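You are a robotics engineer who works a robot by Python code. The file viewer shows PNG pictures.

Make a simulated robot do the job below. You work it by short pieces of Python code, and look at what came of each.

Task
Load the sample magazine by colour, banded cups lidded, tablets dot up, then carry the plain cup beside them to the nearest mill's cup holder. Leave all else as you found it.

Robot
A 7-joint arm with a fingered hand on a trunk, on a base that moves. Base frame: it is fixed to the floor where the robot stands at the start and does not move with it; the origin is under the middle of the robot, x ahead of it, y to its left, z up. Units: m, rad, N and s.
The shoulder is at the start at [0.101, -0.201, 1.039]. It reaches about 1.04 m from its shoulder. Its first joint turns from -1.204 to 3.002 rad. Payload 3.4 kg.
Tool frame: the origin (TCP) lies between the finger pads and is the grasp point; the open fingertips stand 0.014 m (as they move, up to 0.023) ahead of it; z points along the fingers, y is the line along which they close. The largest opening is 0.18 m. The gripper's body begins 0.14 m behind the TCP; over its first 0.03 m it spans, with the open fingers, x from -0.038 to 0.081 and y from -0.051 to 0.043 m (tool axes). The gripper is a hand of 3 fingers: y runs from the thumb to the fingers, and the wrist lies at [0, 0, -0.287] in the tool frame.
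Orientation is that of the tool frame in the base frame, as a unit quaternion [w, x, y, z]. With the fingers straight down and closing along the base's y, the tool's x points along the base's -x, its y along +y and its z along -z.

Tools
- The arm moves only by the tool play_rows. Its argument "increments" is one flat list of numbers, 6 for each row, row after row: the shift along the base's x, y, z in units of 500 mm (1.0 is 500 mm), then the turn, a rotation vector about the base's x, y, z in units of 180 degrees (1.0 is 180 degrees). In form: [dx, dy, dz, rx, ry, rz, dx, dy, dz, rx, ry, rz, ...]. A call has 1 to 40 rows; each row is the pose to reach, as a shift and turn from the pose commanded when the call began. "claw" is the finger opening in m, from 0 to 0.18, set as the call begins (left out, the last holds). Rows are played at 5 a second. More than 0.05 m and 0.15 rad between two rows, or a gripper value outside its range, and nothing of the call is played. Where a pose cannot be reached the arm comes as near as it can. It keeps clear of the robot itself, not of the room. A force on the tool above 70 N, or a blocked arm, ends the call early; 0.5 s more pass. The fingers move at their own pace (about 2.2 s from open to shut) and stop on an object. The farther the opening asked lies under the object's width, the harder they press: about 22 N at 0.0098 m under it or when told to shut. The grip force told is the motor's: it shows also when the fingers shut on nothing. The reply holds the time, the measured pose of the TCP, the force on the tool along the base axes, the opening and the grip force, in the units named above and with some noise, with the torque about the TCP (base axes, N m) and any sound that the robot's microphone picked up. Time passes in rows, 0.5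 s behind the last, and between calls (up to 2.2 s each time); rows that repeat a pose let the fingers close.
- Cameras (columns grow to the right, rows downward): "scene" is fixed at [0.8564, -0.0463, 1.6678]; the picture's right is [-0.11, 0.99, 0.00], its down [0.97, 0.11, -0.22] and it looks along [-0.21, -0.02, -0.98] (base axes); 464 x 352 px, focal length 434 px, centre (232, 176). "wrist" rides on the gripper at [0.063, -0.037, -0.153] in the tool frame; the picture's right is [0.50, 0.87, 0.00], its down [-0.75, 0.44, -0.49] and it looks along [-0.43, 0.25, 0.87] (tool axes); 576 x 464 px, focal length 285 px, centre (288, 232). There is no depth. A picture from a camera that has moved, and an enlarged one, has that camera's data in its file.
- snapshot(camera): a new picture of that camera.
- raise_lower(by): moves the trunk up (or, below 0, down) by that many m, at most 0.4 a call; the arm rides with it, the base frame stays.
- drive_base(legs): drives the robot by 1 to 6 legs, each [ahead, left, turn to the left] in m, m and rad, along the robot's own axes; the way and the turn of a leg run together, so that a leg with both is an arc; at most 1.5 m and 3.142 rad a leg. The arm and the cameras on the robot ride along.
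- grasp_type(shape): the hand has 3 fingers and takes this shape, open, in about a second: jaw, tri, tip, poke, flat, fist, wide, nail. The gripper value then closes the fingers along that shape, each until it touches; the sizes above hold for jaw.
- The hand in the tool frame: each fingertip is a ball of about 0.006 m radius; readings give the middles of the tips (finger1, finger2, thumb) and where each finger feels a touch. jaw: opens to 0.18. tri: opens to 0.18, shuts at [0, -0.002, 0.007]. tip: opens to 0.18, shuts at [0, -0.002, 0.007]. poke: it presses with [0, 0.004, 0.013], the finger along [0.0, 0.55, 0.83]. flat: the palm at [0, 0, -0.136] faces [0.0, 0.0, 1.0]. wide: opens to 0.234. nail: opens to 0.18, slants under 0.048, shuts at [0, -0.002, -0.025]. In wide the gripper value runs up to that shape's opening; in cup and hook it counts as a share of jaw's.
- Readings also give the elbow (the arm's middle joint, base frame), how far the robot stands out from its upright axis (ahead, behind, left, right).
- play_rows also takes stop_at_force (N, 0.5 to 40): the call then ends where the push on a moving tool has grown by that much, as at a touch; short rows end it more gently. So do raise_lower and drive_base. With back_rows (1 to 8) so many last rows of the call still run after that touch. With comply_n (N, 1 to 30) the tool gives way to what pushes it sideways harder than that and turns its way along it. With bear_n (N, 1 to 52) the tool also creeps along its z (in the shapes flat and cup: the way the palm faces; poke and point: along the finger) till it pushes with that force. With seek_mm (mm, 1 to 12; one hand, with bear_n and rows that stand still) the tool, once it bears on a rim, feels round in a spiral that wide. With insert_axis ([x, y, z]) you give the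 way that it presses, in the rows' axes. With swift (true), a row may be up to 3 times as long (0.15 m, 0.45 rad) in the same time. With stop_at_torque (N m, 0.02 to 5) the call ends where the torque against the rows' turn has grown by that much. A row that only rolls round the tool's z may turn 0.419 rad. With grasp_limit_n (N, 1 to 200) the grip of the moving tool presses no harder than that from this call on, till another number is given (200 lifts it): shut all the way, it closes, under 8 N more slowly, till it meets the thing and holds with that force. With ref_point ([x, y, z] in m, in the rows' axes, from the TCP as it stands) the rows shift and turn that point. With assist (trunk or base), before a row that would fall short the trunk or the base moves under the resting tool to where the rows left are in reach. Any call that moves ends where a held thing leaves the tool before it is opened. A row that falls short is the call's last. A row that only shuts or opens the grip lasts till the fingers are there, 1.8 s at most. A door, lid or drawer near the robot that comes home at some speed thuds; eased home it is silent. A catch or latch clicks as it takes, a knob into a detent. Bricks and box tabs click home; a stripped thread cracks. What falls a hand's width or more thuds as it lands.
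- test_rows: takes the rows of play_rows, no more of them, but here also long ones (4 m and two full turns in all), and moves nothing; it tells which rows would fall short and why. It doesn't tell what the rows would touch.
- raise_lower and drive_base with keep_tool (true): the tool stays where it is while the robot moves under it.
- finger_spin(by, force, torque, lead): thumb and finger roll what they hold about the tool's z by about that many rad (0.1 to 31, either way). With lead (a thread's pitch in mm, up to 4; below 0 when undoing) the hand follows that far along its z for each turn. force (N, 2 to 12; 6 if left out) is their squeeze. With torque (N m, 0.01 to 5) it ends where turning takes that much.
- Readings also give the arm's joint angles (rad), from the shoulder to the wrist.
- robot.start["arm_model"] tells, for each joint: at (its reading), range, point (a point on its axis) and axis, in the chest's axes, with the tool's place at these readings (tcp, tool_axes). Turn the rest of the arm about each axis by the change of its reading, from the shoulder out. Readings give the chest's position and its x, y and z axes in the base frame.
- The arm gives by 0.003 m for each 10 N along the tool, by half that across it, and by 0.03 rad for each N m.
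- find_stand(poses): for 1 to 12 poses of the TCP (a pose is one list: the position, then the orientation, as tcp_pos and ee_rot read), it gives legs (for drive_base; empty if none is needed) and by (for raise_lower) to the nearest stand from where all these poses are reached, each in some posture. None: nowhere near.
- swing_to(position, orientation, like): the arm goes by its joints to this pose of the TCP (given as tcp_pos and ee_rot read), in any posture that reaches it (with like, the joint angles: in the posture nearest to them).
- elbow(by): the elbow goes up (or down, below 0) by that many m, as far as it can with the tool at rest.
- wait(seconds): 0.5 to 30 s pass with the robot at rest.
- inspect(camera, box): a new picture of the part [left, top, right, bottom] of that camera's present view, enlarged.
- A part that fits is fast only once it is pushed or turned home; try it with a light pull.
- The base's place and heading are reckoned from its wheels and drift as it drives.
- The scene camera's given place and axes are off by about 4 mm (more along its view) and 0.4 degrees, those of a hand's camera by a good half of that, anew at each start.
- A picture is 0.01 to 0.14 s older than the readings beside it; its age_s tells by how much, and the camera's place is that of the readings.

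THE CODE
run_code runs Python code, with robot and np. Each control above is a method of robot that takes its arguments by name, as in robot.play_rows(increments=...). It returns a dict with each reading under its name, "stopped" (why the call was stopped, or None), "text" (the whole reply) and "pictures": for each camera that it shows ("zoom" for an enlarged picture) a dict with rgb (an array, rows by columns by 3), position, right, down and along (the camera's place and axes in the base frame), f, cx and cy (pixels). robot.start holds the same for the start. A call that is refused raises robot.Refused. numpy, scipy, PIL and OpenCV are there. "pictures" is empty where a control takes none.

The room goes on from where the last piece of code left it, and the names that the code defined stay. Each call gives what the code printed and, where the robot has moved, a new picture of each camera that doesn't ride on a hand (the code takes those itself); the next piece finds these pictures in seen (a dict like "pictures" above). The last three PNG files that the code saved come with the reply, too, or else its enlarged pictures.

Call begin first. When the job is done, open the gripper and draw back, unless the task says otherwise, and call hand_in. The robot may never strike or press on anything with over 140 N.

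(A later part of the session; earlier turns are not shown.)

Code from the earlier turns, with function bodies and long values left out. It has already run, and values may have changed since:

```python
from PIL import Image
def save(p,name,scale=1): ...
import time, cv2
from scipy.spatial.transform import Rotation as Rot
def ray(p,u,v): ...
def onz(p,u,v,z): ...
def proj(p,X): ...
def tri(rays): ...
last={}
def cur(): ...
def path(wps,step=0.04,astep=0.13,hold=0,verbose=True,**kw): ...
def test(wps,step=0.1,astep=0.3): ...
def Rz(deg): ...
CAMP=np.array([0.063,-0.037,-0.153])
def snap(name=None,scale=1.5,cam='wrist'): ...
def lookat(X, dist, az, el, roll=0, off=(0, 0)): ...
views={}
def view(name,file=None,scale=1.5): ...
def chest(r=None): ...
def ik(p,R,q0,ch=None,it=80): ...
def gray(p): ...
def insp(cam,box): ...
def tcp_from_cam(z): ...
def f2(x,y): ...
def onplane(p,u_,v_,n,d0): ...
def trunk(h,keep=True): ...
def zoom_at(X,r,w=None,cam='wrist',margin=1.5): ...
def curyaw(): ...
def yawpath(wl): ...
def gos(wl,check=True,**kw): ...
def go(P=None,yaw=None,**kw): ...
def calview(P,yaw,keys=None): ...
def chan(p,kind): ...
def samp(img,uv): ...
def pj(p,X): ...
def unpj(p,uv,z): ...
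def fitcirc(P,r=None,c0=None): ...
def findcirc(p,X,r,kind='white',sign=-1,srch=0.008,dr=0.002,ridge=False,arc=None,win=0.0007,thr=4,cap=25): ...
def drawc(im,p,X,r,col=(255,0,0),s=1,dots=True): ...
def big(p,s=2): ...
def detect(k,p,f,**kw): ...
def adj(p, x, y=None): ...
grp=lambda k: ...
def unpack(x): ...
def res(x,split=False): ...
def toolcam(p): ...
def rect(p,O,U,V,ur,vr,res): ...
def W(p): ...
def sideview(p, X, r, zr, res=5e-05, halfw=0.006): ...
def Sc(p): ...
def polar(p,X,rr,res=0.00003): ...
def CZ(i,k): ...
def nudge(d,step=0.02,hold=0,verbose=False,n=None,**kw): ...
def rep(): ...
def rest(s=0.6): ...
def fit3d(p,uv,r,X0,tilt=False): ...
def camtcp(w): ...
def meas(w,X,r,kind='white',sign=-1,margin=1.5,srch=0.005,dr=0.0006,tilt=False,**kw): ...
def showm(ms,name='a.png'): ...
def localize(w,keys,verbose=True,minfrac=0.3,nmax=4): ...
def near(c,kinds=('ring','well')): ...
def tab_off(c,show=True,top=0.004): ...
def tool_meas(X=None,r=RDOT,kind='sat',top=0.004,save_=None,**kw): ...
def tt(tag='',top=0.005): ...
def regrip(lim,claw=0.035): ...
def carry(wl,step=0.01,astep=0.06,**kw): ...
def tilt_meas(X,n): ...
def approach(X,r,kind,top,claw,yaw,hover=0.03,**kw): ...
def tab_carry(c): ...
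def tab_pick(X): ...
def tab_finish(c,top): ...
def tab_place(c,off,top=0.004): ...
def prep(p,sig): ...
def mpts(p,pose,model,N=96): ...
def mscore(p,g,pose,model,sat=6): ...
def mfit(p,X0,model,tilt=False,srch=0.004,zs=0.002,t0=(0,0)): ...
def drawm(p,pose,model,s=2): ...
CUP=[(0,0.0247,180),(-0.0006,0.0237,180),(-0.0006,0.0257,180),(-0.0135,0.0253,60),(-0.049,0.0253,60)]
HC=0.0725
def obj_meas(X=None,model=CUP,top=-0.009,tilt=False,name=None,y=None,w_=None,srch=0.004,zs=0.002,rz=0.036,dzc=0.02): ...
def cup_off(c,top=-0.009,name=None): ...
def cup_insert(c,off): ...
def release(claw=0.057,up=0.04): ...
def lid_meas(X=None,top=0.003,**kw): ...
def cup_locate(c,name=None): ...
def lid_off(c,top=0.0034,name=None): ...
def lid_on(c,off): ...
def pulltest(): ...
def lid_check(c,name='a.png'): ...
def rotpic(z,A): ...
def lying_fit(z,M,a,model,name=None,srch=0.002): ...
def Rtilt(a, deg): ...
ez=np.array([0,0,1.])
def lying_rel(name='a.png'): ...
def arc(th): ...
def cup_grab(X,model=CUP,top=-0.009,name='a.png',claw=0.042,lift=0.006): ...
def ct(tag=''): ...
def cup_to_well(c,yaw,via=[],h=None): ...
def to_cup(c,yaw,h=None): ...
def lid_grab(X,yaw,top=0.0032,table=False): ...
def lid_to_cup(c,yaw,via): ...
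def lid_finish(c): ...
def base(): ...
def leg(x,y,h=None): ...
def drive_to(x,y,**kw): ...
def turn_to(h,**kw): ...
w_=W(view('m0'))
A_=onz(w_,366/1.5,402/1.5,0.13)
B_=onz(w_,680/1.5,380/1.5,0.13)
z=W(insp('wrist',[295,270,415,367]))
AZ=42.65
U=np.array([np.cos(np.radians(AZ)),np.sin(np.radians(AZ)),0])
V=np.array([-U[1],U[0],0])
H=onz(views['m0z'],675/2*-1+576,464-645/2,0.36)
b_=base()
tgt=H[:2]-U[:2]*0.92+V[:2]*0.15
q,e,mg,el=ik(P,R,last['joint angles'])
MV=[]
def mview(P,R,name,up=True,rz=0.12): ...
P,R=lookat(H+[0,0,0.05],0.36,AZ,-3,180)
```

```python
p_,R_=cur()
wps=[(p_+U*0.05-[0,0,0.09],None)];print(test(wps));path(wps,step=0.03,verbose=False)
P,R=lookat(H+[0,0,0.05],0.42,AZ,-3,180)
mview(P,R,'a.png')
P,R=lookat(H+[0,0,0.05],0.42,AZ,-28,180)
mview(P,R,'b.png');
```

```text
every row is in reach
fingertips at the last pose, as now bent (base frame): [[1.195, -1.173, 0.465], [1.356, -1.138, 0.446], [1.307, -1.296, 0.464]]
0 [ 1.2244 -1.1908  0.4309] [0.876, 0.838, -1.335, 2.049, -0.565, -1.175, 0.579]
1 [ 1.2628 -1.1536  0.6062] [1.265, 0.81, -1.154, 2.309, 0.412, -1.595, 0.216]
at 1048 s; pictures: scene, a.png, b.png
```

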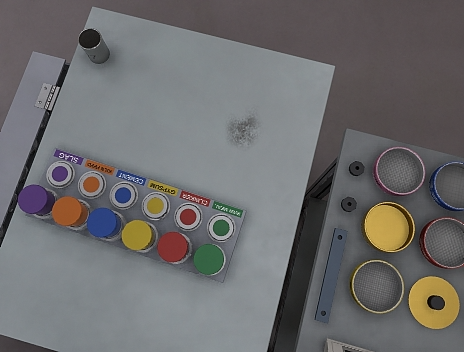

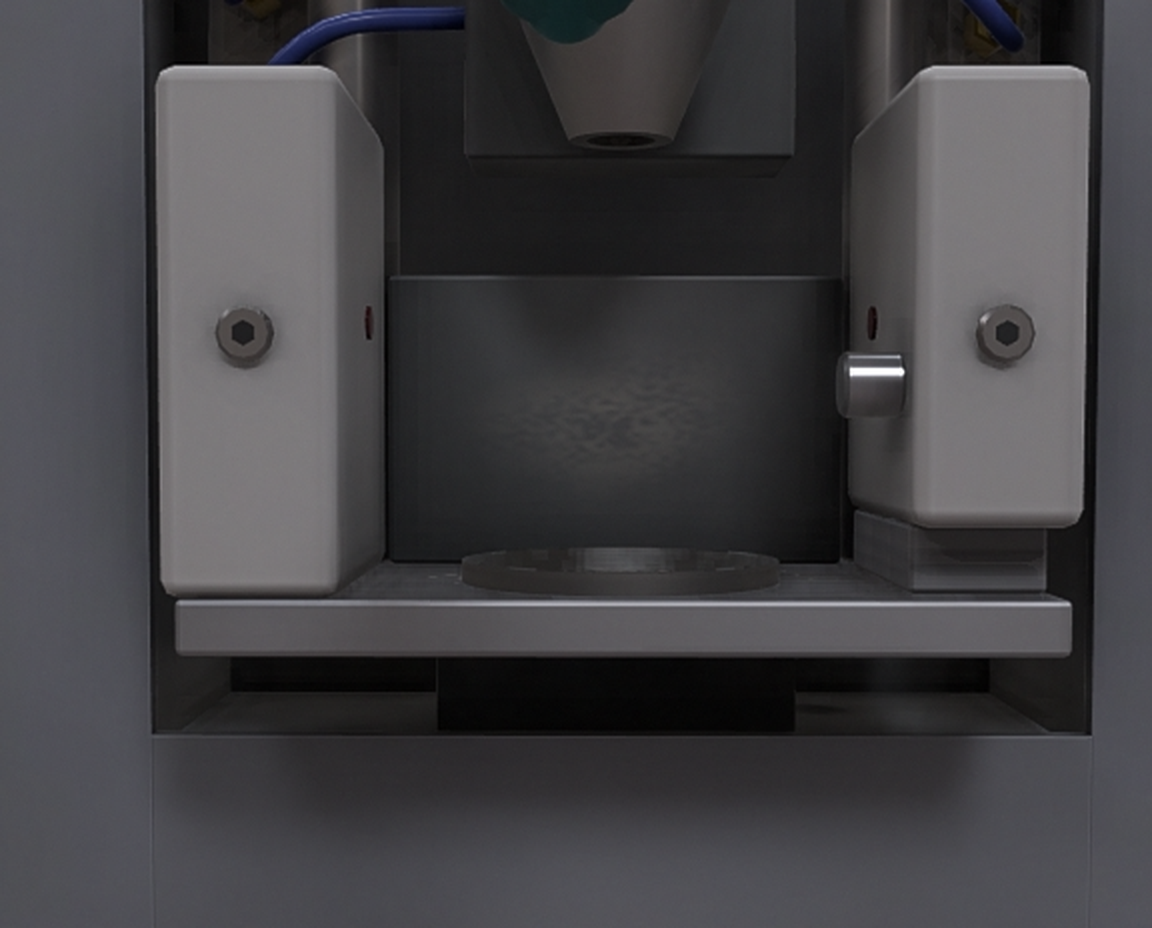

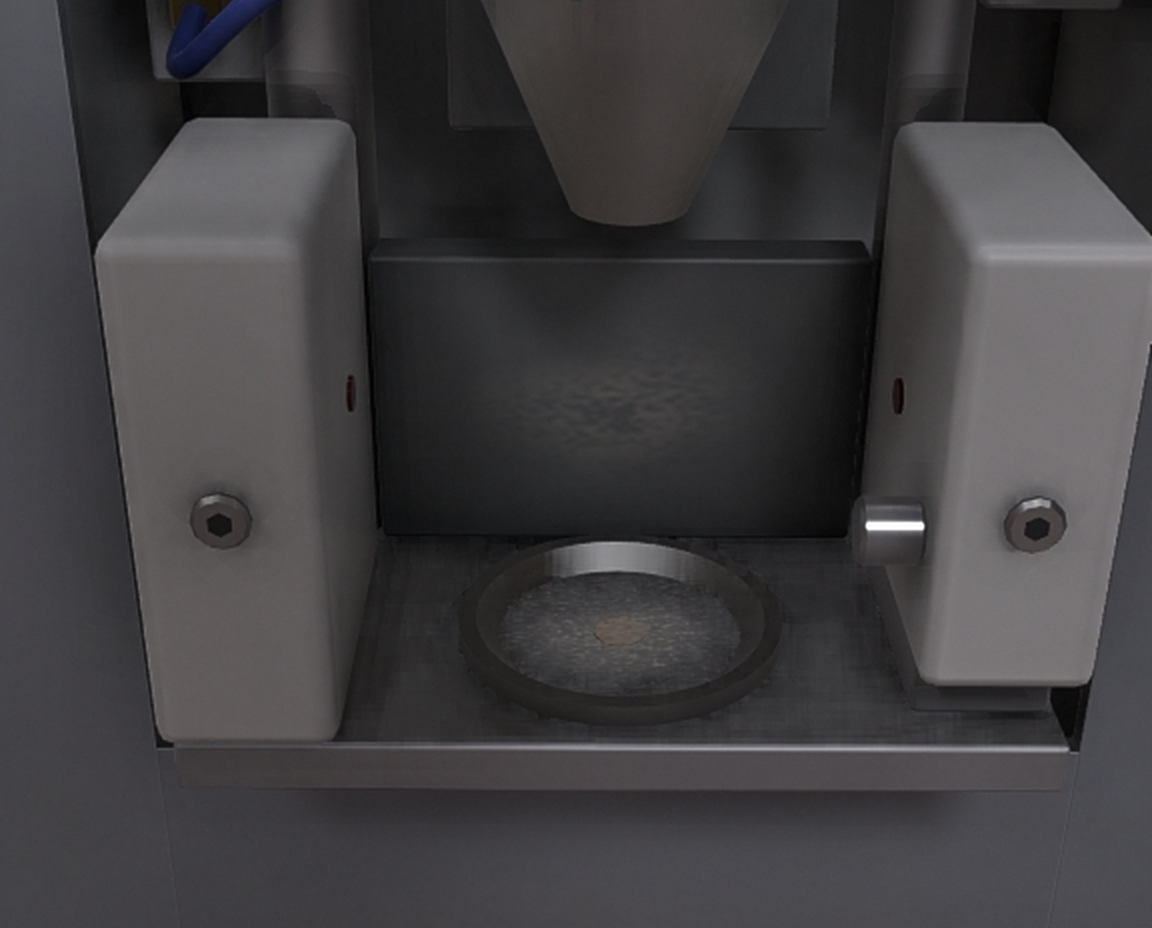

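```python
pts=dict(lscrew=((244,334),(220,522)),rscrew=((1006,333),(1036,526)),plateL=((177,601),(175,746)),plateR=((1071,603),(1068,749)),plateRb=((1071,657),(1060,790)),ringtop=((621,562),(621,619)),funnel=((620,139),(629,207)),Lin=((335,70),(299,247)),Rin=((920,70),(976,250)),pintip=((838,385),(853,530)),pinroot=((904,385),(923,531)),backTL=((392,278),(371,262)),backBL=((388,560),(383,534)),openL=((153,735),(157,748)),openR=((1091,736),(1078,752)),ledL=((369,322),(351,392)),ledR=((872,323),(898,396)))
PW={k:tri([ray(MV[0],a[0]/2,a[1]/2),ray(MV[1],b[0]/2,b[1]/2)]) for k,(a,b) in pts.items()}
d=PW['lscrew'][0]-PW['rscrew'][0];d2=PW['openL'][0]-PW['openR'][0];print(np.degrees(np.arctan2(d[1],d[0]))-90,np.degrees(np.arctan2(d2[1],d2[0]))-90)
H=PW['ringtop'][0].copy();H[2]=PW['plateL'][0][2];print(H)
for k,(X,e) in PW.items(): print(k,np.round(np.array([(X-H)@U,(X-H)@V,(X-H)[2]])*1000,1),round(e[0]*1000,2))
z=MV[1];im=big(z)
for r_,dz in((0.032,0.005),(0.029,0.005),(0.025,0.0)): drawc(im,z,H+[0,0,dz],r_,s=2)
Image.fromarray(im[400:850,350:900]).resize((1100,900),Image.LANCZOS).save('a.png')
w_=W(snap());Image.fromarray(w_['rgb'][::-1,::-1]).resize((1152,928),Image.LANCZOS).save('b.png')
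```

```text
42.17395144165238 42.20981477634456
[ 1.5143 -0.939   0.393 ]
lscrew [-46.5  79.   55.7] 0.06
rscrew [-47.8 -77.2  56.2] 0.13
plateL [-42.4  94.3   0. ] 0.12
plateR [-42.8 -92.7   0.1] 0.39
plateRb [-41.8 -93.1 -11.4] 0.56
ringtop [0.  0.  4.8] 0.09
funnel [ -0.4   0.4 103.5] 0.16
Lin [-43.4  60.5 110.1] 0.01
Rin [-43.8 -60.  110.2] 0.18
pintip [-31.1 -45.5  45.9] 0.19
pinroot [-31.5 -59.7  45.9] 0.19
backTL [43.9 58.6 75.1] 0.01
backBL [45.7 59.7  1.3] 0.33
openL [  8.5 113.1 -38.3] 0.05
openR [   6.8 -113.3  -37.5] 0.35
ledL [ 1.6 59.2 61.1] 0.09
ledR [  0.7 -58.6  61.1] 0.09
at 1048 s; pictures: a.png, b.png
```

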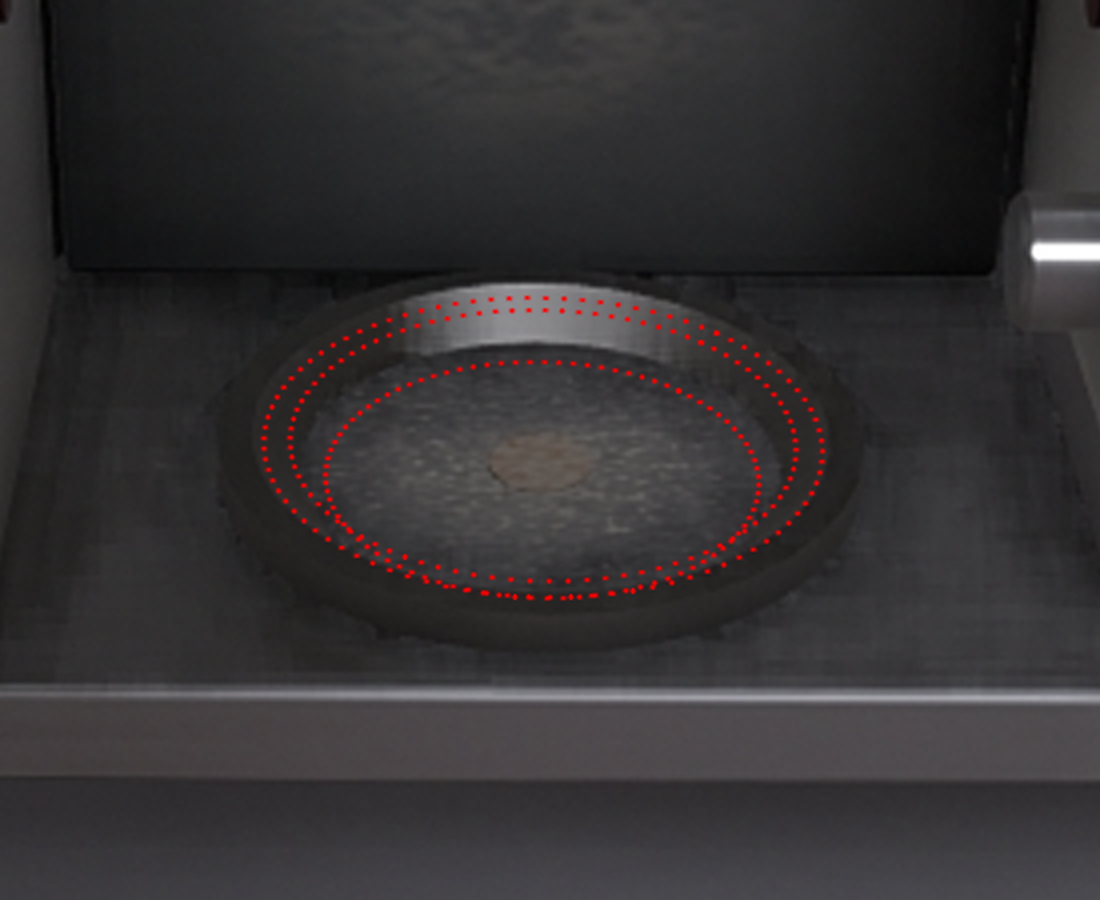

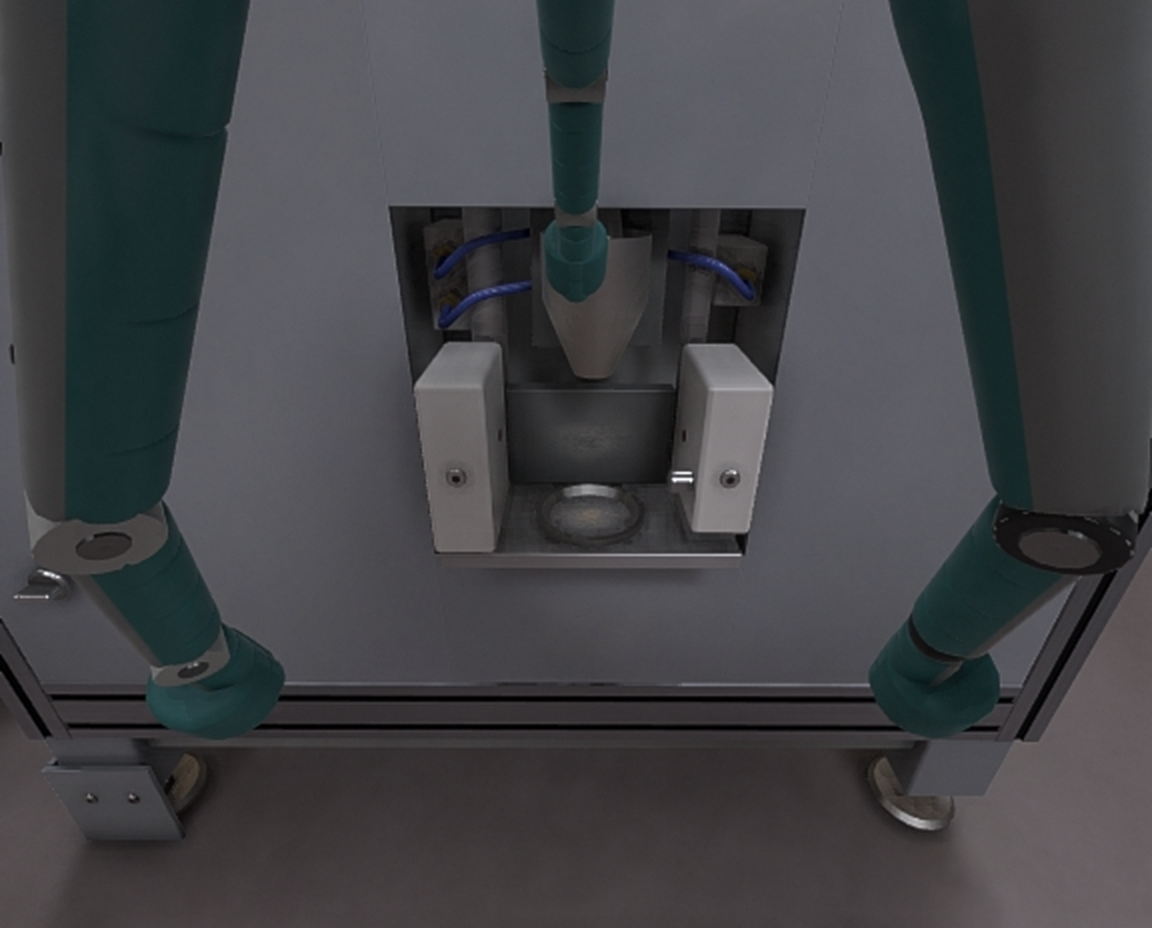

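```python
AZ=42.2;U=np.array([np.cos(np.radians(AZ)),np.sin(np.radians(AZ)),0]);V=np.array([-U[1],U[0],0])
nudge([0,0,0],claw=0.056,hold=9,verbose=True)
fa=toolcam(insp('wrist',[30,120,270,313]));fb=toolcam(insp('wrist',[168,230,408,423]));fw=toolcam(snap('c.png'))
def brighten(p,name,s=2,g=0.6): Image.fromarray((255*(big(p,s)/255.)**g).astype(np.uint8)).save(name)
brighten(fa,'a.png');brighten(fb,'b.png')
```

```text
t 1052.4 tcp [1.3673, -1.0595, 0.5199] q [0.23, -0.104, 0.954, 0.163] F [0.7, 0.4, -0.4] gap 0.0553 gf 0.0 ['mean force: [0.03, 0.12, -0.1]', 'fingertips: [[0.03, 0.0168, 0.0077], [-0.0297, 0.018, 0.0077], [0.0002, -0.0338, 0.007]]']
at 1052 s; pictures: scene, c.png, a.png, b.png
```

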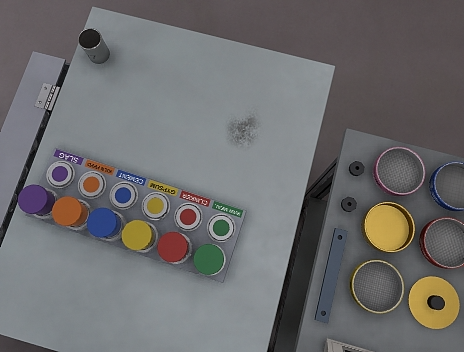

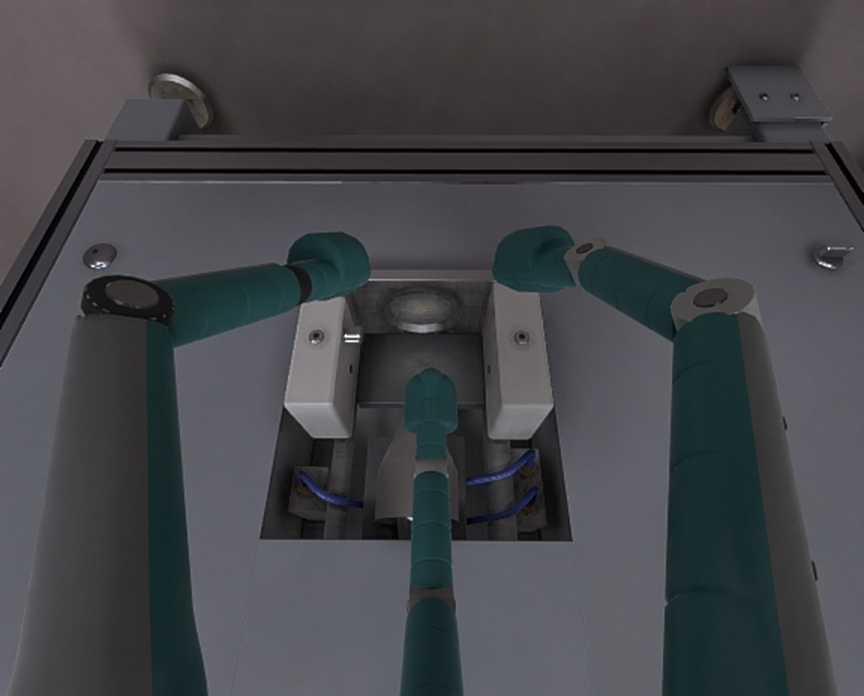

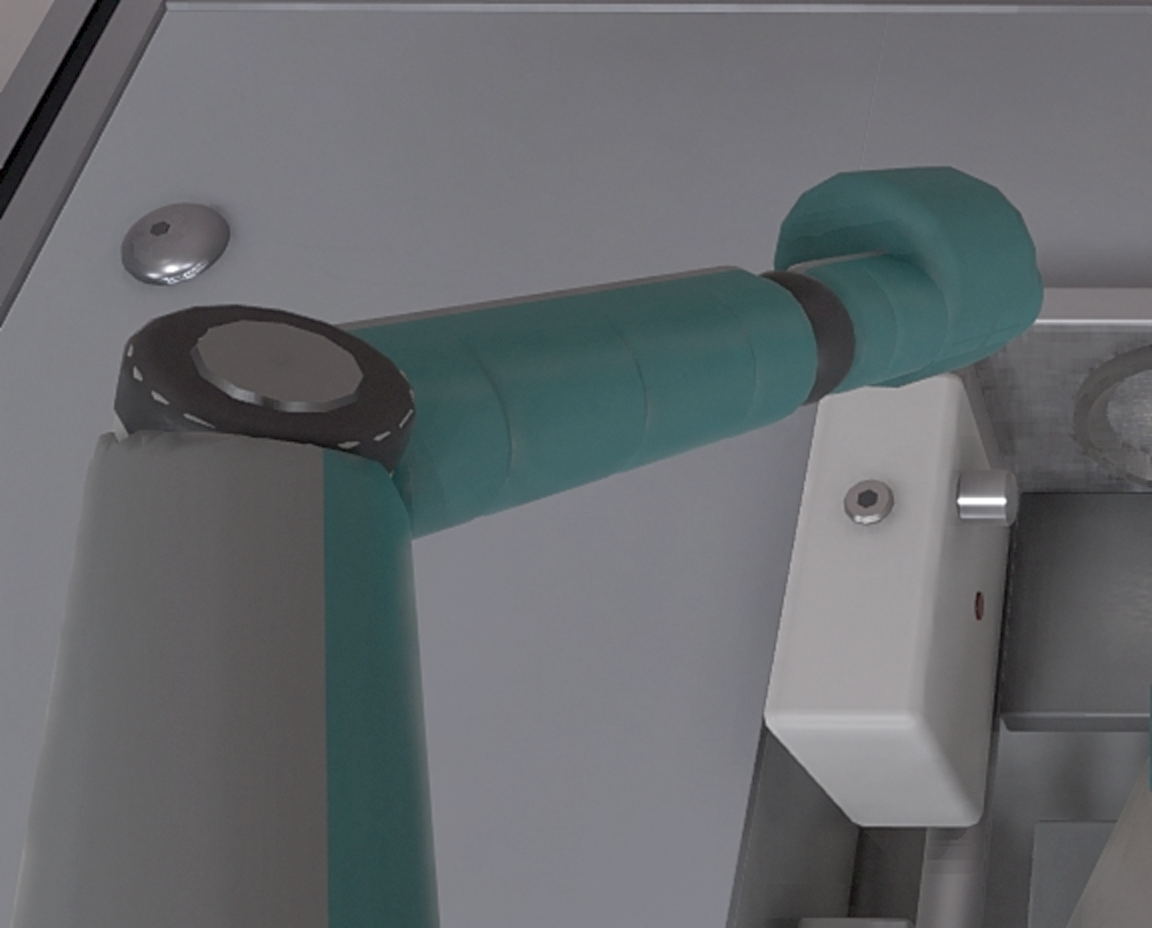

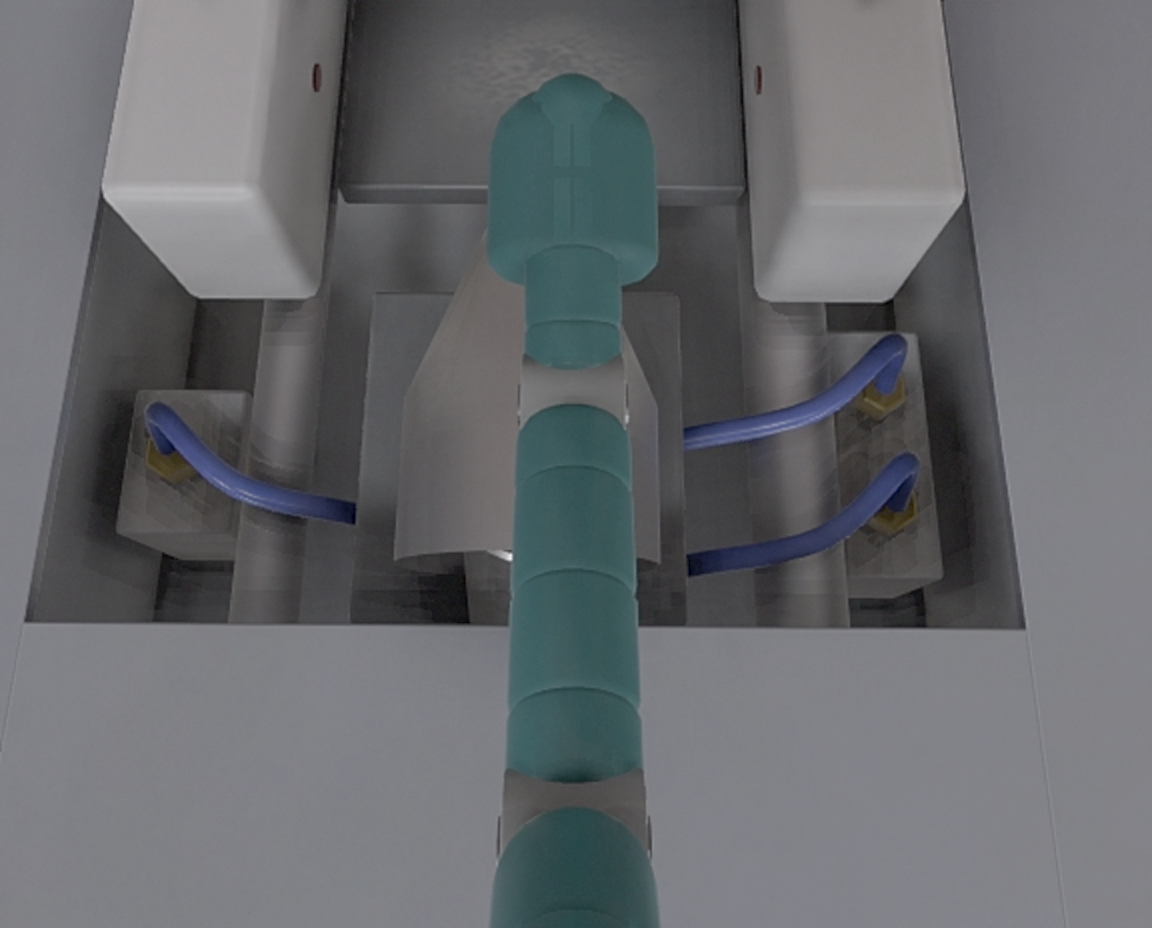

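```python
def ffr(az):
    c,s=np.cos(np.radians(az)),np.sin(np.radians(az));return np.array([[c,s,0],[-s,c,0],[0,0,1.]])
def fray(p,u_,v_,az):
    o,d=ray(p,u_,v_);A=ffr(az);o,d=A@o,A@d;return o,d
for nm,p1,p2s in [('knuckle',(709,298),[(498,838),(651,838)]),('distal',(587,248),[(518,403),(629,403)])]:
    for p2 in p2s:
        X,e=tri([fray(fw,p1[0]/1.5,p1[1]/1.5,30),fray(fb,p2[0]/2,p2[1]/2,150)]);print(nm,X*1000,e[0]*1000)
# widths
for nm,px,dist in [('pad',(487,657),0.19),('mid',(512,637),0.15)]: print(nm,(px[1]-px[0])/2/fb['f']*dist*1000)
# funnel outline and opening top from the wide picture
w_=W(snap())
for nm,px in [('open top L',(261,540)),('open top R',(573,541))]:
    X=onplane(w_,px[0]/1.5,px[1]/1.5,U,U@H+0.008)-H;print(nm,X@U,X@V,X[2])
zb=W(insp('wrist',[168,230,408,423]))
for nm,px in [('funnel shoulder',(403,400)),('funnel shoulder',(657,410)),('funnel top',(395,557)),('funnel top',(660,560))]:
    X=onplane(zb,px[0]/2,px[1]/2,U,U@H)-H;print(nm,X@V,X[2])
```

```text
knuckle [ 72.6862   4.5588 -64.3423] 5.290974872644229
knuckle [ 66.4918  -7.2769 -72.1872] 0.08954376189985126
distal [ 62.1125   3.0086 -13.4519] 5.866409963141158
distal [ 57.9501  -6.7387 -22.187 ] 0.005976985127442972
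pad 23.642219294393207
mid 13.724198506807202
open top L 0.007999999999999865 -0.11233220190523005 0.19428626799977083
open top R 0.007999999999999854 0.11352985241537762 0.19357592381733274
funnel shoulder -0.030042143074817357 0.14548483831509557
funnel shoulder 0.030222136403223535 0.14740399823060307
funnel top -0.02960869065887236 0.18026180511083206
funnel top 0.030183740819984425 0.18051874540824492
at 1052 s; pictures: 2023_zoom.png
```

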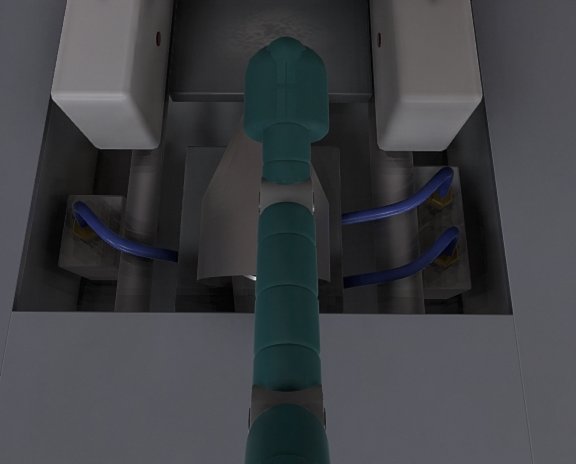

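```python
X=onplane(fa,818/2,335/2,np.array([1.,0,0]),0);print('thumb distal',X)
X=onplane(fa,279/2,362/2,np.array([1.,0,0]),0.0075);print('thumb knuckle',X)
FAZ=dict(f1=30,f2=150,th=-90)
def hand_pts(rb):
    out=[]
    for k,az in FAZ.items():
        d=rb-0.0343
        if k=='th': J=[(rb,0.007),(0.049+0.72*d,-0.029),(0.070+0.4*d,-0.078),(0.03,-0.145)]
        else: J=[(rb,0.0075),(0.058+0.75*d,-0.022),(0.0665+0.45*d,-0.072),(0.03,-0.145)]
        J=np.array(J);e=np.array([np.cos(np.radians(az)),np.sin(np.radians(az)),0])
        P=[e*r+[0,0,z] for r,z in J]
        out.append((k+'ball',P[0],0.0065))
        ax=(P[1]-P[0])/np.linalg.norm(P[1]-P[0])
        for s in np.linspace(0.008,0.02,4): out.append((k+'pad',P[0]+ax*s+e*0.0015,0.012))
        for s in np.linspace(0.6,1,4): out.append((k+'dist',P[0]+(P[1]-P[0])*s,0.008))
        for s in np.linspace(0,1,12): out.append((k+'mid',P[1]+(P[2]-P[1])*s,0.008))
        for s in np.linspace(0,1,10): out.append((k+'prox',P[2]+(P[3]-P[2])*s,0.0095))
    for a_ in np.linspace(0,2*np.pi,18,endpoint=False):
        for zz in(-0.15,-0.18,-0.24): out.append(('palm',np.array([0.034*np.cos(a_),0.034*np.sin(a_),zz]),0.014))
    out.append(('cam',CAMP+[0,0,-0.005],0.022))
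    return [o[0] for o in out],np.array([o[1] for o in out]),np.array([o[2] for o in out])
def sbox(P,lo,hi):
    c=(np.array(lo)+hi)/2;h=(np.array(hi)-lo)/2;q=np.abs(P-c)-h
    return np.linalg.norm(np.maximum(q,0),axis=1)+np.minimum(q.max(1),0)
def mill_d(P):
    r=np.hypot(P[:,0],P[:,1]);rf=np.interp(P[:,2],[0.1035,0.146],[0.012,0.030])
    dz=np.maximum(0.1035-P[:,2],P[:,2]-0.181);dr=(r-rf)*np.where(P[:,2]<0.146,0.92,1)
    fun=np.where((dz>0)&(dr>0),np.hypot(dz,dr),np.maximum(dz,dr))
    return dict(L=sbox(P,[-0.045,0.06,0],[0.045,0.098,0.111]),R=sbox(P,[-0.045,-0.098,0],[0.045,-0.06,0.111]),pin=sbox(P,[-0.038,-0.06,0.039],[-0.024,-0.0455,0.053]),plate=sbox(P,[-0.043,-0.095,-0.012],[0.05,0.095,0.005]),back=sbox(P,[0.044,-0.06,0],[0.06,0.06,0.2]),funnel=fun,chute=sbox(P,[-0.017,-0.017,0.15],[0.017,0.017,0.2]),panel=sbox(P,[0.008,-0.5,0.194],[0.05,0.5,1]))
def grasp_pose(theta,near,psi=0,zg=0.060,R=0.029):
    # pose of the tool in the cup's frame (u,v,z); 'near' finger on the robot's side
    t=np.radians(theta);zt=np.array([np.cos(t),0,-np.sin(t)]);far=np.array([np.sin(t),0,np.cos(t)])
    az=np.radians(FAZ[near]+180);ft=np.array([np.cos(az),np.sin(az),0]);st=np.cross([0,0,1.],ft)
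    Rm=np.stack([far,np.cross(zt,far),zt],1)@np.stack([ft,st,[0,0,1.]],1).T
    rs=np.linspace(0.028,R/0.866-1e-6,400);g=1.5*rs*np.sin(t)-np.sqrt(R**2-0.75*rs**2)-R;rb=rs[np.argmin(np.abs(g))]
    mid=np.array([np.sqrt(R**2-0.75*rb**2),0,zg])
    p=mid-Rm@(ft*rb/2+[0,0,0.007]);A=Rz(psi).as_matrix()
    return A@p,A@Rm,rb
def clear(p,Rm,rb):
    n,P,r=hand_pts(rb);D=mill_d(p+P@Rm.T);return {k:(round(float((d-r).min()*1000),1),n[int((d-r).argmin())]) for k,d in D.items()}
for near_ in ('th','f1'):
  for th in (45,55,60,65,70):
    best=(-99,)
    for psi in range(-30,31,5):
      for dv in (-0.002,-0.001,0,0.001,0.002):
        p,Rm,rb=grasp_pose(th,near_,psi,0.061);c=clear(p+[0,dv,0],Rm,rb+0.0035);mn=min(v[0] for v in c.values())
        if mn>best[0]: best=(mn,psi,dv,round(rb,4),c)
    print(near_,th,best)
```

```text
thumb distal [ 0.     -0.0475 -0.0243]
thumb knuckle [ 0.0075 -0.0699 -0.0747]
th 45 (-3.0, -5, -0.002, np.float64(0.0328), {'L': (-3.0, 'f1mid'), 'R': (-3.0, 'f2mid'), 'pin': (18.9, 'f2pad'), 'plate': (8.9, 'thpad'), 'back': (23.6, 'f1pad'), 'funnel': (25.3, 'f1pad'), 'chute': (39.2, 'f1prox'), 'panel': (67.1, 'f1prox')})
th 55 (3.2, -30, -0.002, np.float64(0.0315), {'L': (3.2, 'f1mid'), 'R': (4.0, 'f2dist'), 'pin': (10.9, 'f2pad'), 'plate': (18.4, 'thpad'), 'back': (3.7, 'f1pad'), 'funnel': (18.9, 'f1prox'), 'chute': (27.6, 'palm'), 'panel': (35.3, 'f1prox')})
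th 60 (2.9, -25, 0, np.float64(0.0309), {'L': (3.1, 'f1mid'), 'R': (2.9, 'f2dist'), 'pin': (14.9, 'f2pad'), 'plate': (23.2, 'thpad'), 'back': (4.1, 'f1pad'), 'funnel': (16.2, 'f1prox'), 'chute': (15.8, 'palm'), 'panel': (29.3, 'f1prox')})
th 65 (2.1, -20, 0.002, np.float64(0.0304), {'L': (2.1, 'f1mid'), 'R': (2.4, 'f2mid'), 'pin': (19.3, 'f2pad'), 'plate': (28.1, 'thpad'), 'back': (4.8, 'f1pad'), 'funnel': (9.8, 'f2prox'), 'chute': (5.9, 'palm'), 'panel': (22.3, 'f1prox')})
th 70 (0.9, -20, 0.002, np.float64(0.0299), {'L': (4.3, 'f1mid'), 'R': (0.9, 'f2mid'), 'pin': (20.5, 'f2pad'), 'plate': (32.9, 'thpad'), 'back': (2.7, 'f1pad'), 'funnel': (3.6, 'f2prox'), 'chute': (1.1, 'palm'), 'panel': (12.3, 'f1prox')})
f1 45 (-1.6, 10, 0.002, np.float64(0.0328), {'L': (-0.4, 'f2mid'), 'R': (-1.6, 'thmid'), 'pin': (26.5, 'thpad'), 'plate': (6.3, 'f1pad'), 'back': (22.6, 'thpad'), 'funnel': (22.1, 'thpad'), 'chute': (41.5, 'f2prox'), 'panel': (60.9, 'thprox')})
f1 55 (4.0, 30, 0.001, np.float64(0.0315), {'L': (5.0, 'f2dist'), 'R': (4.0, 'thmid'), 'pin': (9.9, 'f1pad'), 'plate': (15.9, 'f1pad'), 'back': (7.3, 'thpad'), 'funnel': (20.8, 'thdist'), 'chute': (28.1, 'palm'), 'panel': (32.8, 'thprox')})
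f1 60 (5.3, 30, -0.002, np.float64(0.0309), {'L': (6.2, 'f2dist'), 'R': (5.3, 'thmid'), 'pin': (6.9, 'f1pad'), 'plate': (20.8, 'f1pad'), 'back': (5.7, 'thpad'), 'funnel': (15.1, 'f2prox'), 'chute': (16.2, 'palm'), 'panel': (23.7, 'thprox')})
f1 65 (4.8, -20, -0.001, np.float64(0.0304), {'L': (4.9, 'f2mid'), 'R': (5.4, 'thmid'), 'pin': (18.9, 'thpad'), 'plate': (25.7, 'f1pad'), 'back': (4.8, 'f2pad'), 'funnel': (10.1, 'f2prox'), 'chute': (5.6, 'palm'), 'panel': (22.3, 'f2prox')})
f1 70 (1.9, -5, -0.002, np.float64(0.0299), {'L': (2.8, 'f2mid'), 'R': (2.3, 'thmid'), 'pin': (28.2, 'thpad'), 'plate': (30.6, 'f1pad'), 'back': (12.2, 'f2pad'), 'funnel': (3.0, 'f2prox'), 'chute': (1.9, 'palm'), 'panel': (16.6, 'palm')})
at 1052 s; pictures: none, as the robot has not moved
```

```python
def hand_pts(rb):
    out=[]
    for k,az in FAZ.items():
        d=rb-0.0343
        if k=='th': J=[(rb,0.007),(0.048+0.72*d,-0.0245),(0.070+0.4*d,-0.075),(0.03,-0.145)]
        else: J=[(rb,0.0075),(0.058+0.75*d,-0.022),(0.0665+0.45*d,-0.072),(0.03,-0.145)]
        J=np.array(J);e=np.array([np.cos(np.radians(az)),np.sin(np.radians(az)),0])
        P=[e*r+[0,0,z] for r,z in J]
        out.append((k+'ball',P[0],0.0065))
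        ax=(P[1]-P[0])/np.linalg.norm(P[1]-P[0])
        for s in np.linspace(0.008,0.02,4): out.append((k+'pad',P[0]+ax*s+e*0.0015,0.012))
        for s in np.linspace(0.6,1,4): out.append((k+'dist',P[0]+(P[1]-P[0])*s,0.008))
        for s in np.linspace(0,1,12): out.append((k+'mid',P[1]+(P[2]-P[1])*s,0.008))
        for s in np.linspace(0,1,10): out.append((k+'prox',P[2]+(P[3]-P[2])*s,0.0095))
    for a_ in np.linspace(0,2*np.pi,18,endpoint=False):
        for zz in(-0.15,-0.18,-0.24): out.append(('palm',np.array([0.034*np.cos(a_),0.034*np.sin(a_),zz]),0.014))
    out.append(('cam',CAMP+[0,0,-0.005],0.022))
    return [o[0] for o in out],np.array([o[1] for o in out]),np.array([o[2] for o in out])
def sweep(p,Rm,rb,offs):
    n,P,r=hand_pts(rb);Wp=p+P@Rm.T;Wp=(Wp[None]+np.array(offs)[:,None]).reshape(-1,3);rr=np.tile(r,len(offs));D=mill_d(Wp)
    k=min(D,key=lambda k:(D[k]-rr).min());i=int((D[k]-rr).argmin());return (round(float((D[k]-rr)[i]*1000),1),k,n[i%len(n)],i//len(n))
resu=[]
for near_ in ('th','f1'):
  for th in (52,56,60,63,66):
    for psi in range(-40,41,5):
      for dv in (-0.001,0,0.001):
        p,Rm,rb=grasp_pose(th,near_,psi,0.061);p=p+[0,dv,0]
        c1=sweep(p,Rm,rb,[[u_,0,0.009] for u_ in np.arange(-0.1,0.001,0.01)]+[[0,0,0.004],[0,0,0]])
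        c2=sweep(p,Rm,rb+0.0035,[[0,0,z_] for z_ in (0,0.005,0.01,0.015,0.021)])
        c3=sweep(p,Rm,rb+0.0035,[[u_,0,0.021] for u_ in np.arange(0,-0.1,-0.01)])
        resu.append((min(c1[0],c2[0],c3[0]),near_,th,psi,dv,c1,c2,c3))
resu.sort(key=lambda x:-x[0])
for r_ in resu[:14]: print(r_)
print([r_ for r_ in resu if r_[1]=='th'][:3])
```

```text
(4.4, 'f1', 60, 30, -0.001, (6.5, 'R', 'thmid', 12), (5.2, 'L', 'f2dist', 0), (4.4, 'funnel', 'thpad', 3))
(4.1, 'f1', 60, -25, -0.001, (5.2, 'L', 'f2mid', 12), (4.1, 'L', 'f2mid', 0), (4.1, 'back', 'f2pad', 0))
(4.0, 'f1', 56, 30, 0.001, (5.0, 'R', 'thmid', 12), (4.4, 'R', 'thmid', 0), (4.0, 'funnel', 'thpad', 2))
(4.0, 'f1', 63, -20, -0.001, (5.2, 'L', 'f2mid', 12), (4.0, 'L', 'f2mid', 0), (5.7, 'back', 'f2pad', 0))
(4.0, 'f1', 66, -20, -0.001, (4.0, 'chute', 'palm', 12), (4.0, 'chute', 'palm', 0), (4.3, 'back', 'f2pad', 0))
(4.0, 'f1', 66, -20, 0, (4.0, 'chute', 'palm', 12), (4.0, 'chute', 'palm', 0), (4.3, 'back', 'f2pad', 0))
(3.9, 'f1', 60, 25, -0.001, (5.2, 'R', 'thmid', 12), (3.9, 'L', 'f2dist', 0), (4.2, 'L', 'f2dist', 0))
(3.6, 'f1', 56, 30, 0, (4.2, 'R', 'thmid', 12), (3.6, 'R', 'thmid', 0), (4.9, 'funnel', 'thpad', 2))
(3.6, 'f1', 60, 30, 0, (6.8, 'L', 'f2dist', 8), (4.2, 'L', 'f2dist', 0), (3.6, 'funnel', 'thpad', 3))
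(3.5, 'f1', 66, -20, 0.001, (4.1, 'chute', 'palm', 12), (3.5, 'L', 'f2mid', 0), (4.3, 'back', 'f2pad', 0))
(3.4, 'f1', 56, 35, -0.001, (4.5, 'pin', 'f1pad', 11), (3.4, 'pin', 'f1pad', 1), (3.8, 'funnel', 'thpad', 3))
(3.4, 'f1', 63, 30, -0.001, (6.8, 'L', 'f2dist', 8), (3.4, 'panel', 'thprox', 4), (3.4, 'funnel', 'thpad', 3))
(3.3, 'f1', 66, -15, -0.001, (4.9, 'R', 'thmid', 12), (3.3, 'R', 'thmid', 0), (7.4, 'back', 'f2pad', 0))
(3.1, 'f1', 60, -25, 0, (4.3, 'L', 'f2mid', 12), (3.1, 'L', 'f2mid', 0), (4.1, 'back', 'f2pad', 0))
[(3.0, 'th', 56, -30, -0.001, (3.8, 'L', 'f1mid', 12), (3.0, 'L', 'f1mid', 0), (3.2, 'back', 'f1pad', 0)), (3.0, 'th', 56, 30, 0.001, (3.8, 'R', 'f2mid', 12), (3.0, 'R', 'f2mid', 0), (3.2, 'back', 'f2pad', 0)), (2.9, 'th', 60, -25, 0, (4.3, 'L', 'f1mid', 12), (2.9, 'R', 'f2dist', 0), (3.2, 'R', 'f2dist', 0))]
at 1052 s; pictures: none, as the robot has not moved
```

```python
TH,PSI=63,-20
gp,gR,grb=grasp_pose(TH,'f1',PSI,0.061);print(gp,gR,grb)
def millpose(du=0,dv=0,dz=0):
    A=np.stack([U,V,ez],1);return H+A@(gp+[du,dv,dz]),Rot.from_matrix(A@gR)
P,R=millpose(-0.13,-0.001,0.009)
print(test([(P,R),millpose(0,-0.001,0.009),millpose(0,-0.001,0)]))
path([(P,R)],step=0.02,astep=0.1,verbose=False);rest(1);print(last['joint angles'],last['elbow'],last['trunk travel left (down, up)'])
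def mill_overlay(p,name,s=2,cup=None):
    im=(255*(big(p,s)/255.)**0.6).astype(np.uint8)
    for r_,dz in((0.037,0.005),(0.033,0.005),(0.0275,0.0),(0.012,0.1035)): drawc(im,p,H+[0,0,dz],r_,s=s)
    for u_,v_,z_ in [(-0.0472,0.0785,0.056),(-0.0472,-0.0777,0.056),(-0.0425,0.0935,0),(-0.0425,-0.0935,0),(-0.0435,0.06,0.110),(-0.0435,-0.06,0.110),(0.001,0.059,0.061),(0.001,-0.059,0.061)]:
        a_,b_=proj(p,H+U*u_+V*v_+ez*z_)*s;cv2.drawMarker(im,(int(a_),int(b_)),(0,255,0),cv2.MARKER_CROSS,10,1)
    if cup is not None:
        u_,_=mpts(p,cup,CUP[:3]+[(-HC+0.001,0.0245,90)],40)
        for a_,b_ in u_*s: cv2.circle(im,(int(a_),int(b_)),1,(0,255,255),-1)
    Image.fromarray(im).save(name)
w_=W(snap());mill_overlay(w_,'a.png')
```

```text
[-0.0046  0.0017  0.0603] [[-0.8961 -0.1224  0.4266]
 [-0.2059  0.9662 -0.1553]
 [-0.3932 -0.227  -0.891 ]] 0.030557522339335636
every row is in reach
fingertips at the last pose, as now bent (base frame): [[1.486, -0.952, 0.431], [1.517, -0.907, 0.454], [1.539, -0.962, 0.455]]
[1.489, 0.693, -1.363, 1.99, 0.567, -1.58, -0.494] [1.3565, -1.4378, 0.7128] [-0.012, 0.531]
at 1056 s; pictures: scene, a.png
```

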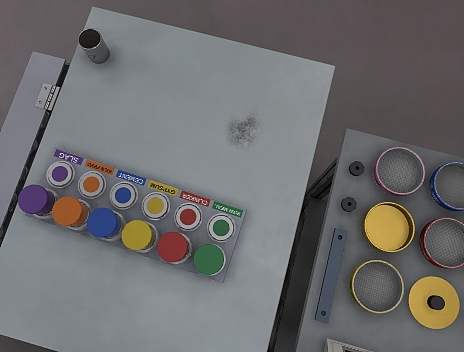

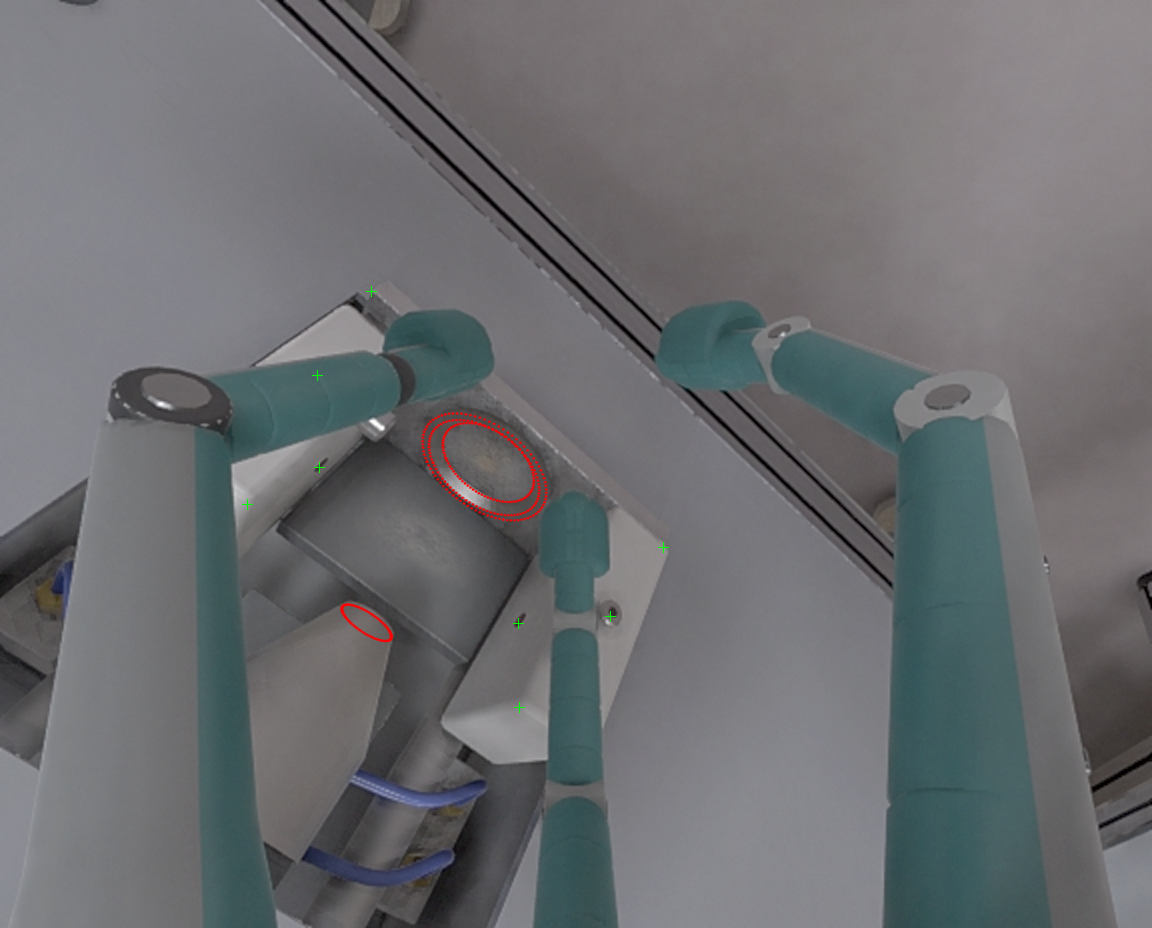

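```python
def millrel():
    w_=W(snap());T,Rm=camtcp(w_);A=np.stack([U,V,ez],1);return A.T@(T-H)-gp,w_
d,_=millrel();print(d*1000)
nudge(U*(-0.05-d[0])+V*(-0.001-d[1])+ez*(0.009-d[2]),step=0.005,stop_at_force=2.5,verbose=True);rest(0.5)
d,w_=millrel();print(d*1000);mill_overlay(w_,'a.png')
if not last['stopped']:
    nudge(U*(0-d[0])+V*(-0.001-d[1])+ez*(0.009-d[2]),step=0.003,stop_at_force=2.5,verbose=True)
    if not last['stopped']: nudge([0,0,-0.009],step=0.002,stop_at_force=2.5,verbose=True)
    rest(0.5);rep();d,w_=millrel();print(d*1000);mill_overlay(w_,'b.png')
```

```text
[-127.2625   -1.5498    7.8528]
t 1059.3 tcp [1.4735, -0.9767, 0.4628] q [0.229, -0.428, 0.874, -0.015] F [-0.5, -0.4, -0.1] gap 0.0553 gf 0.0 ['fingertips: [[0.03, 0.0168, 0.0077], [-0.0297, 0.018, 0.0077], [0.0002, -0.0338, 0.007]]']
[-51.8351   0.9245   8.4081]
t 1063.9 tcp [1.5102, -0.9432, 0.4641] q [0.229, -0.428, 0.874, -0.014] F [-0.1, -0.4, -0.8] gap 0.0553 gf 0.0 ['fingertips: [[0.03, 0.0168, 0.0077], [-0.0297, 0.018, 0.0077], [0.0002, -0.0338, 0.007]]']
t 1065.3 tcp [1.5107, -0.9423, 0.454] q [0.23, -0.428, 0.874, -0.014] F [0.5, -0.9, 0.0] gap 0.0553 gf 0.1 ['fingertips: [[0.03, 0.0168, 0.0077], [-0.0297, 0.018, 0.0077], [0.0002, -0.0338, 0.007]]']
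t 1065.8 tcp [1.5108, -0.9424, 0.4535] q [0.23, -0.428, 0.874, -0.014] F [-0.5, 0.3, 0.0] gap 0.0553 gf 0.3 ['mean force: [0.07, 0.23, -0.02]', 'fingertips: [[0.03, 0.0168, 0.0077], [-0.0297, 0.018, 0.0077], [0.0002, -0.0338, 0.007]]']
[-0.1264 -1.33    0.8669]
at 1066 s; pictures: scene, a.png, b.png
```

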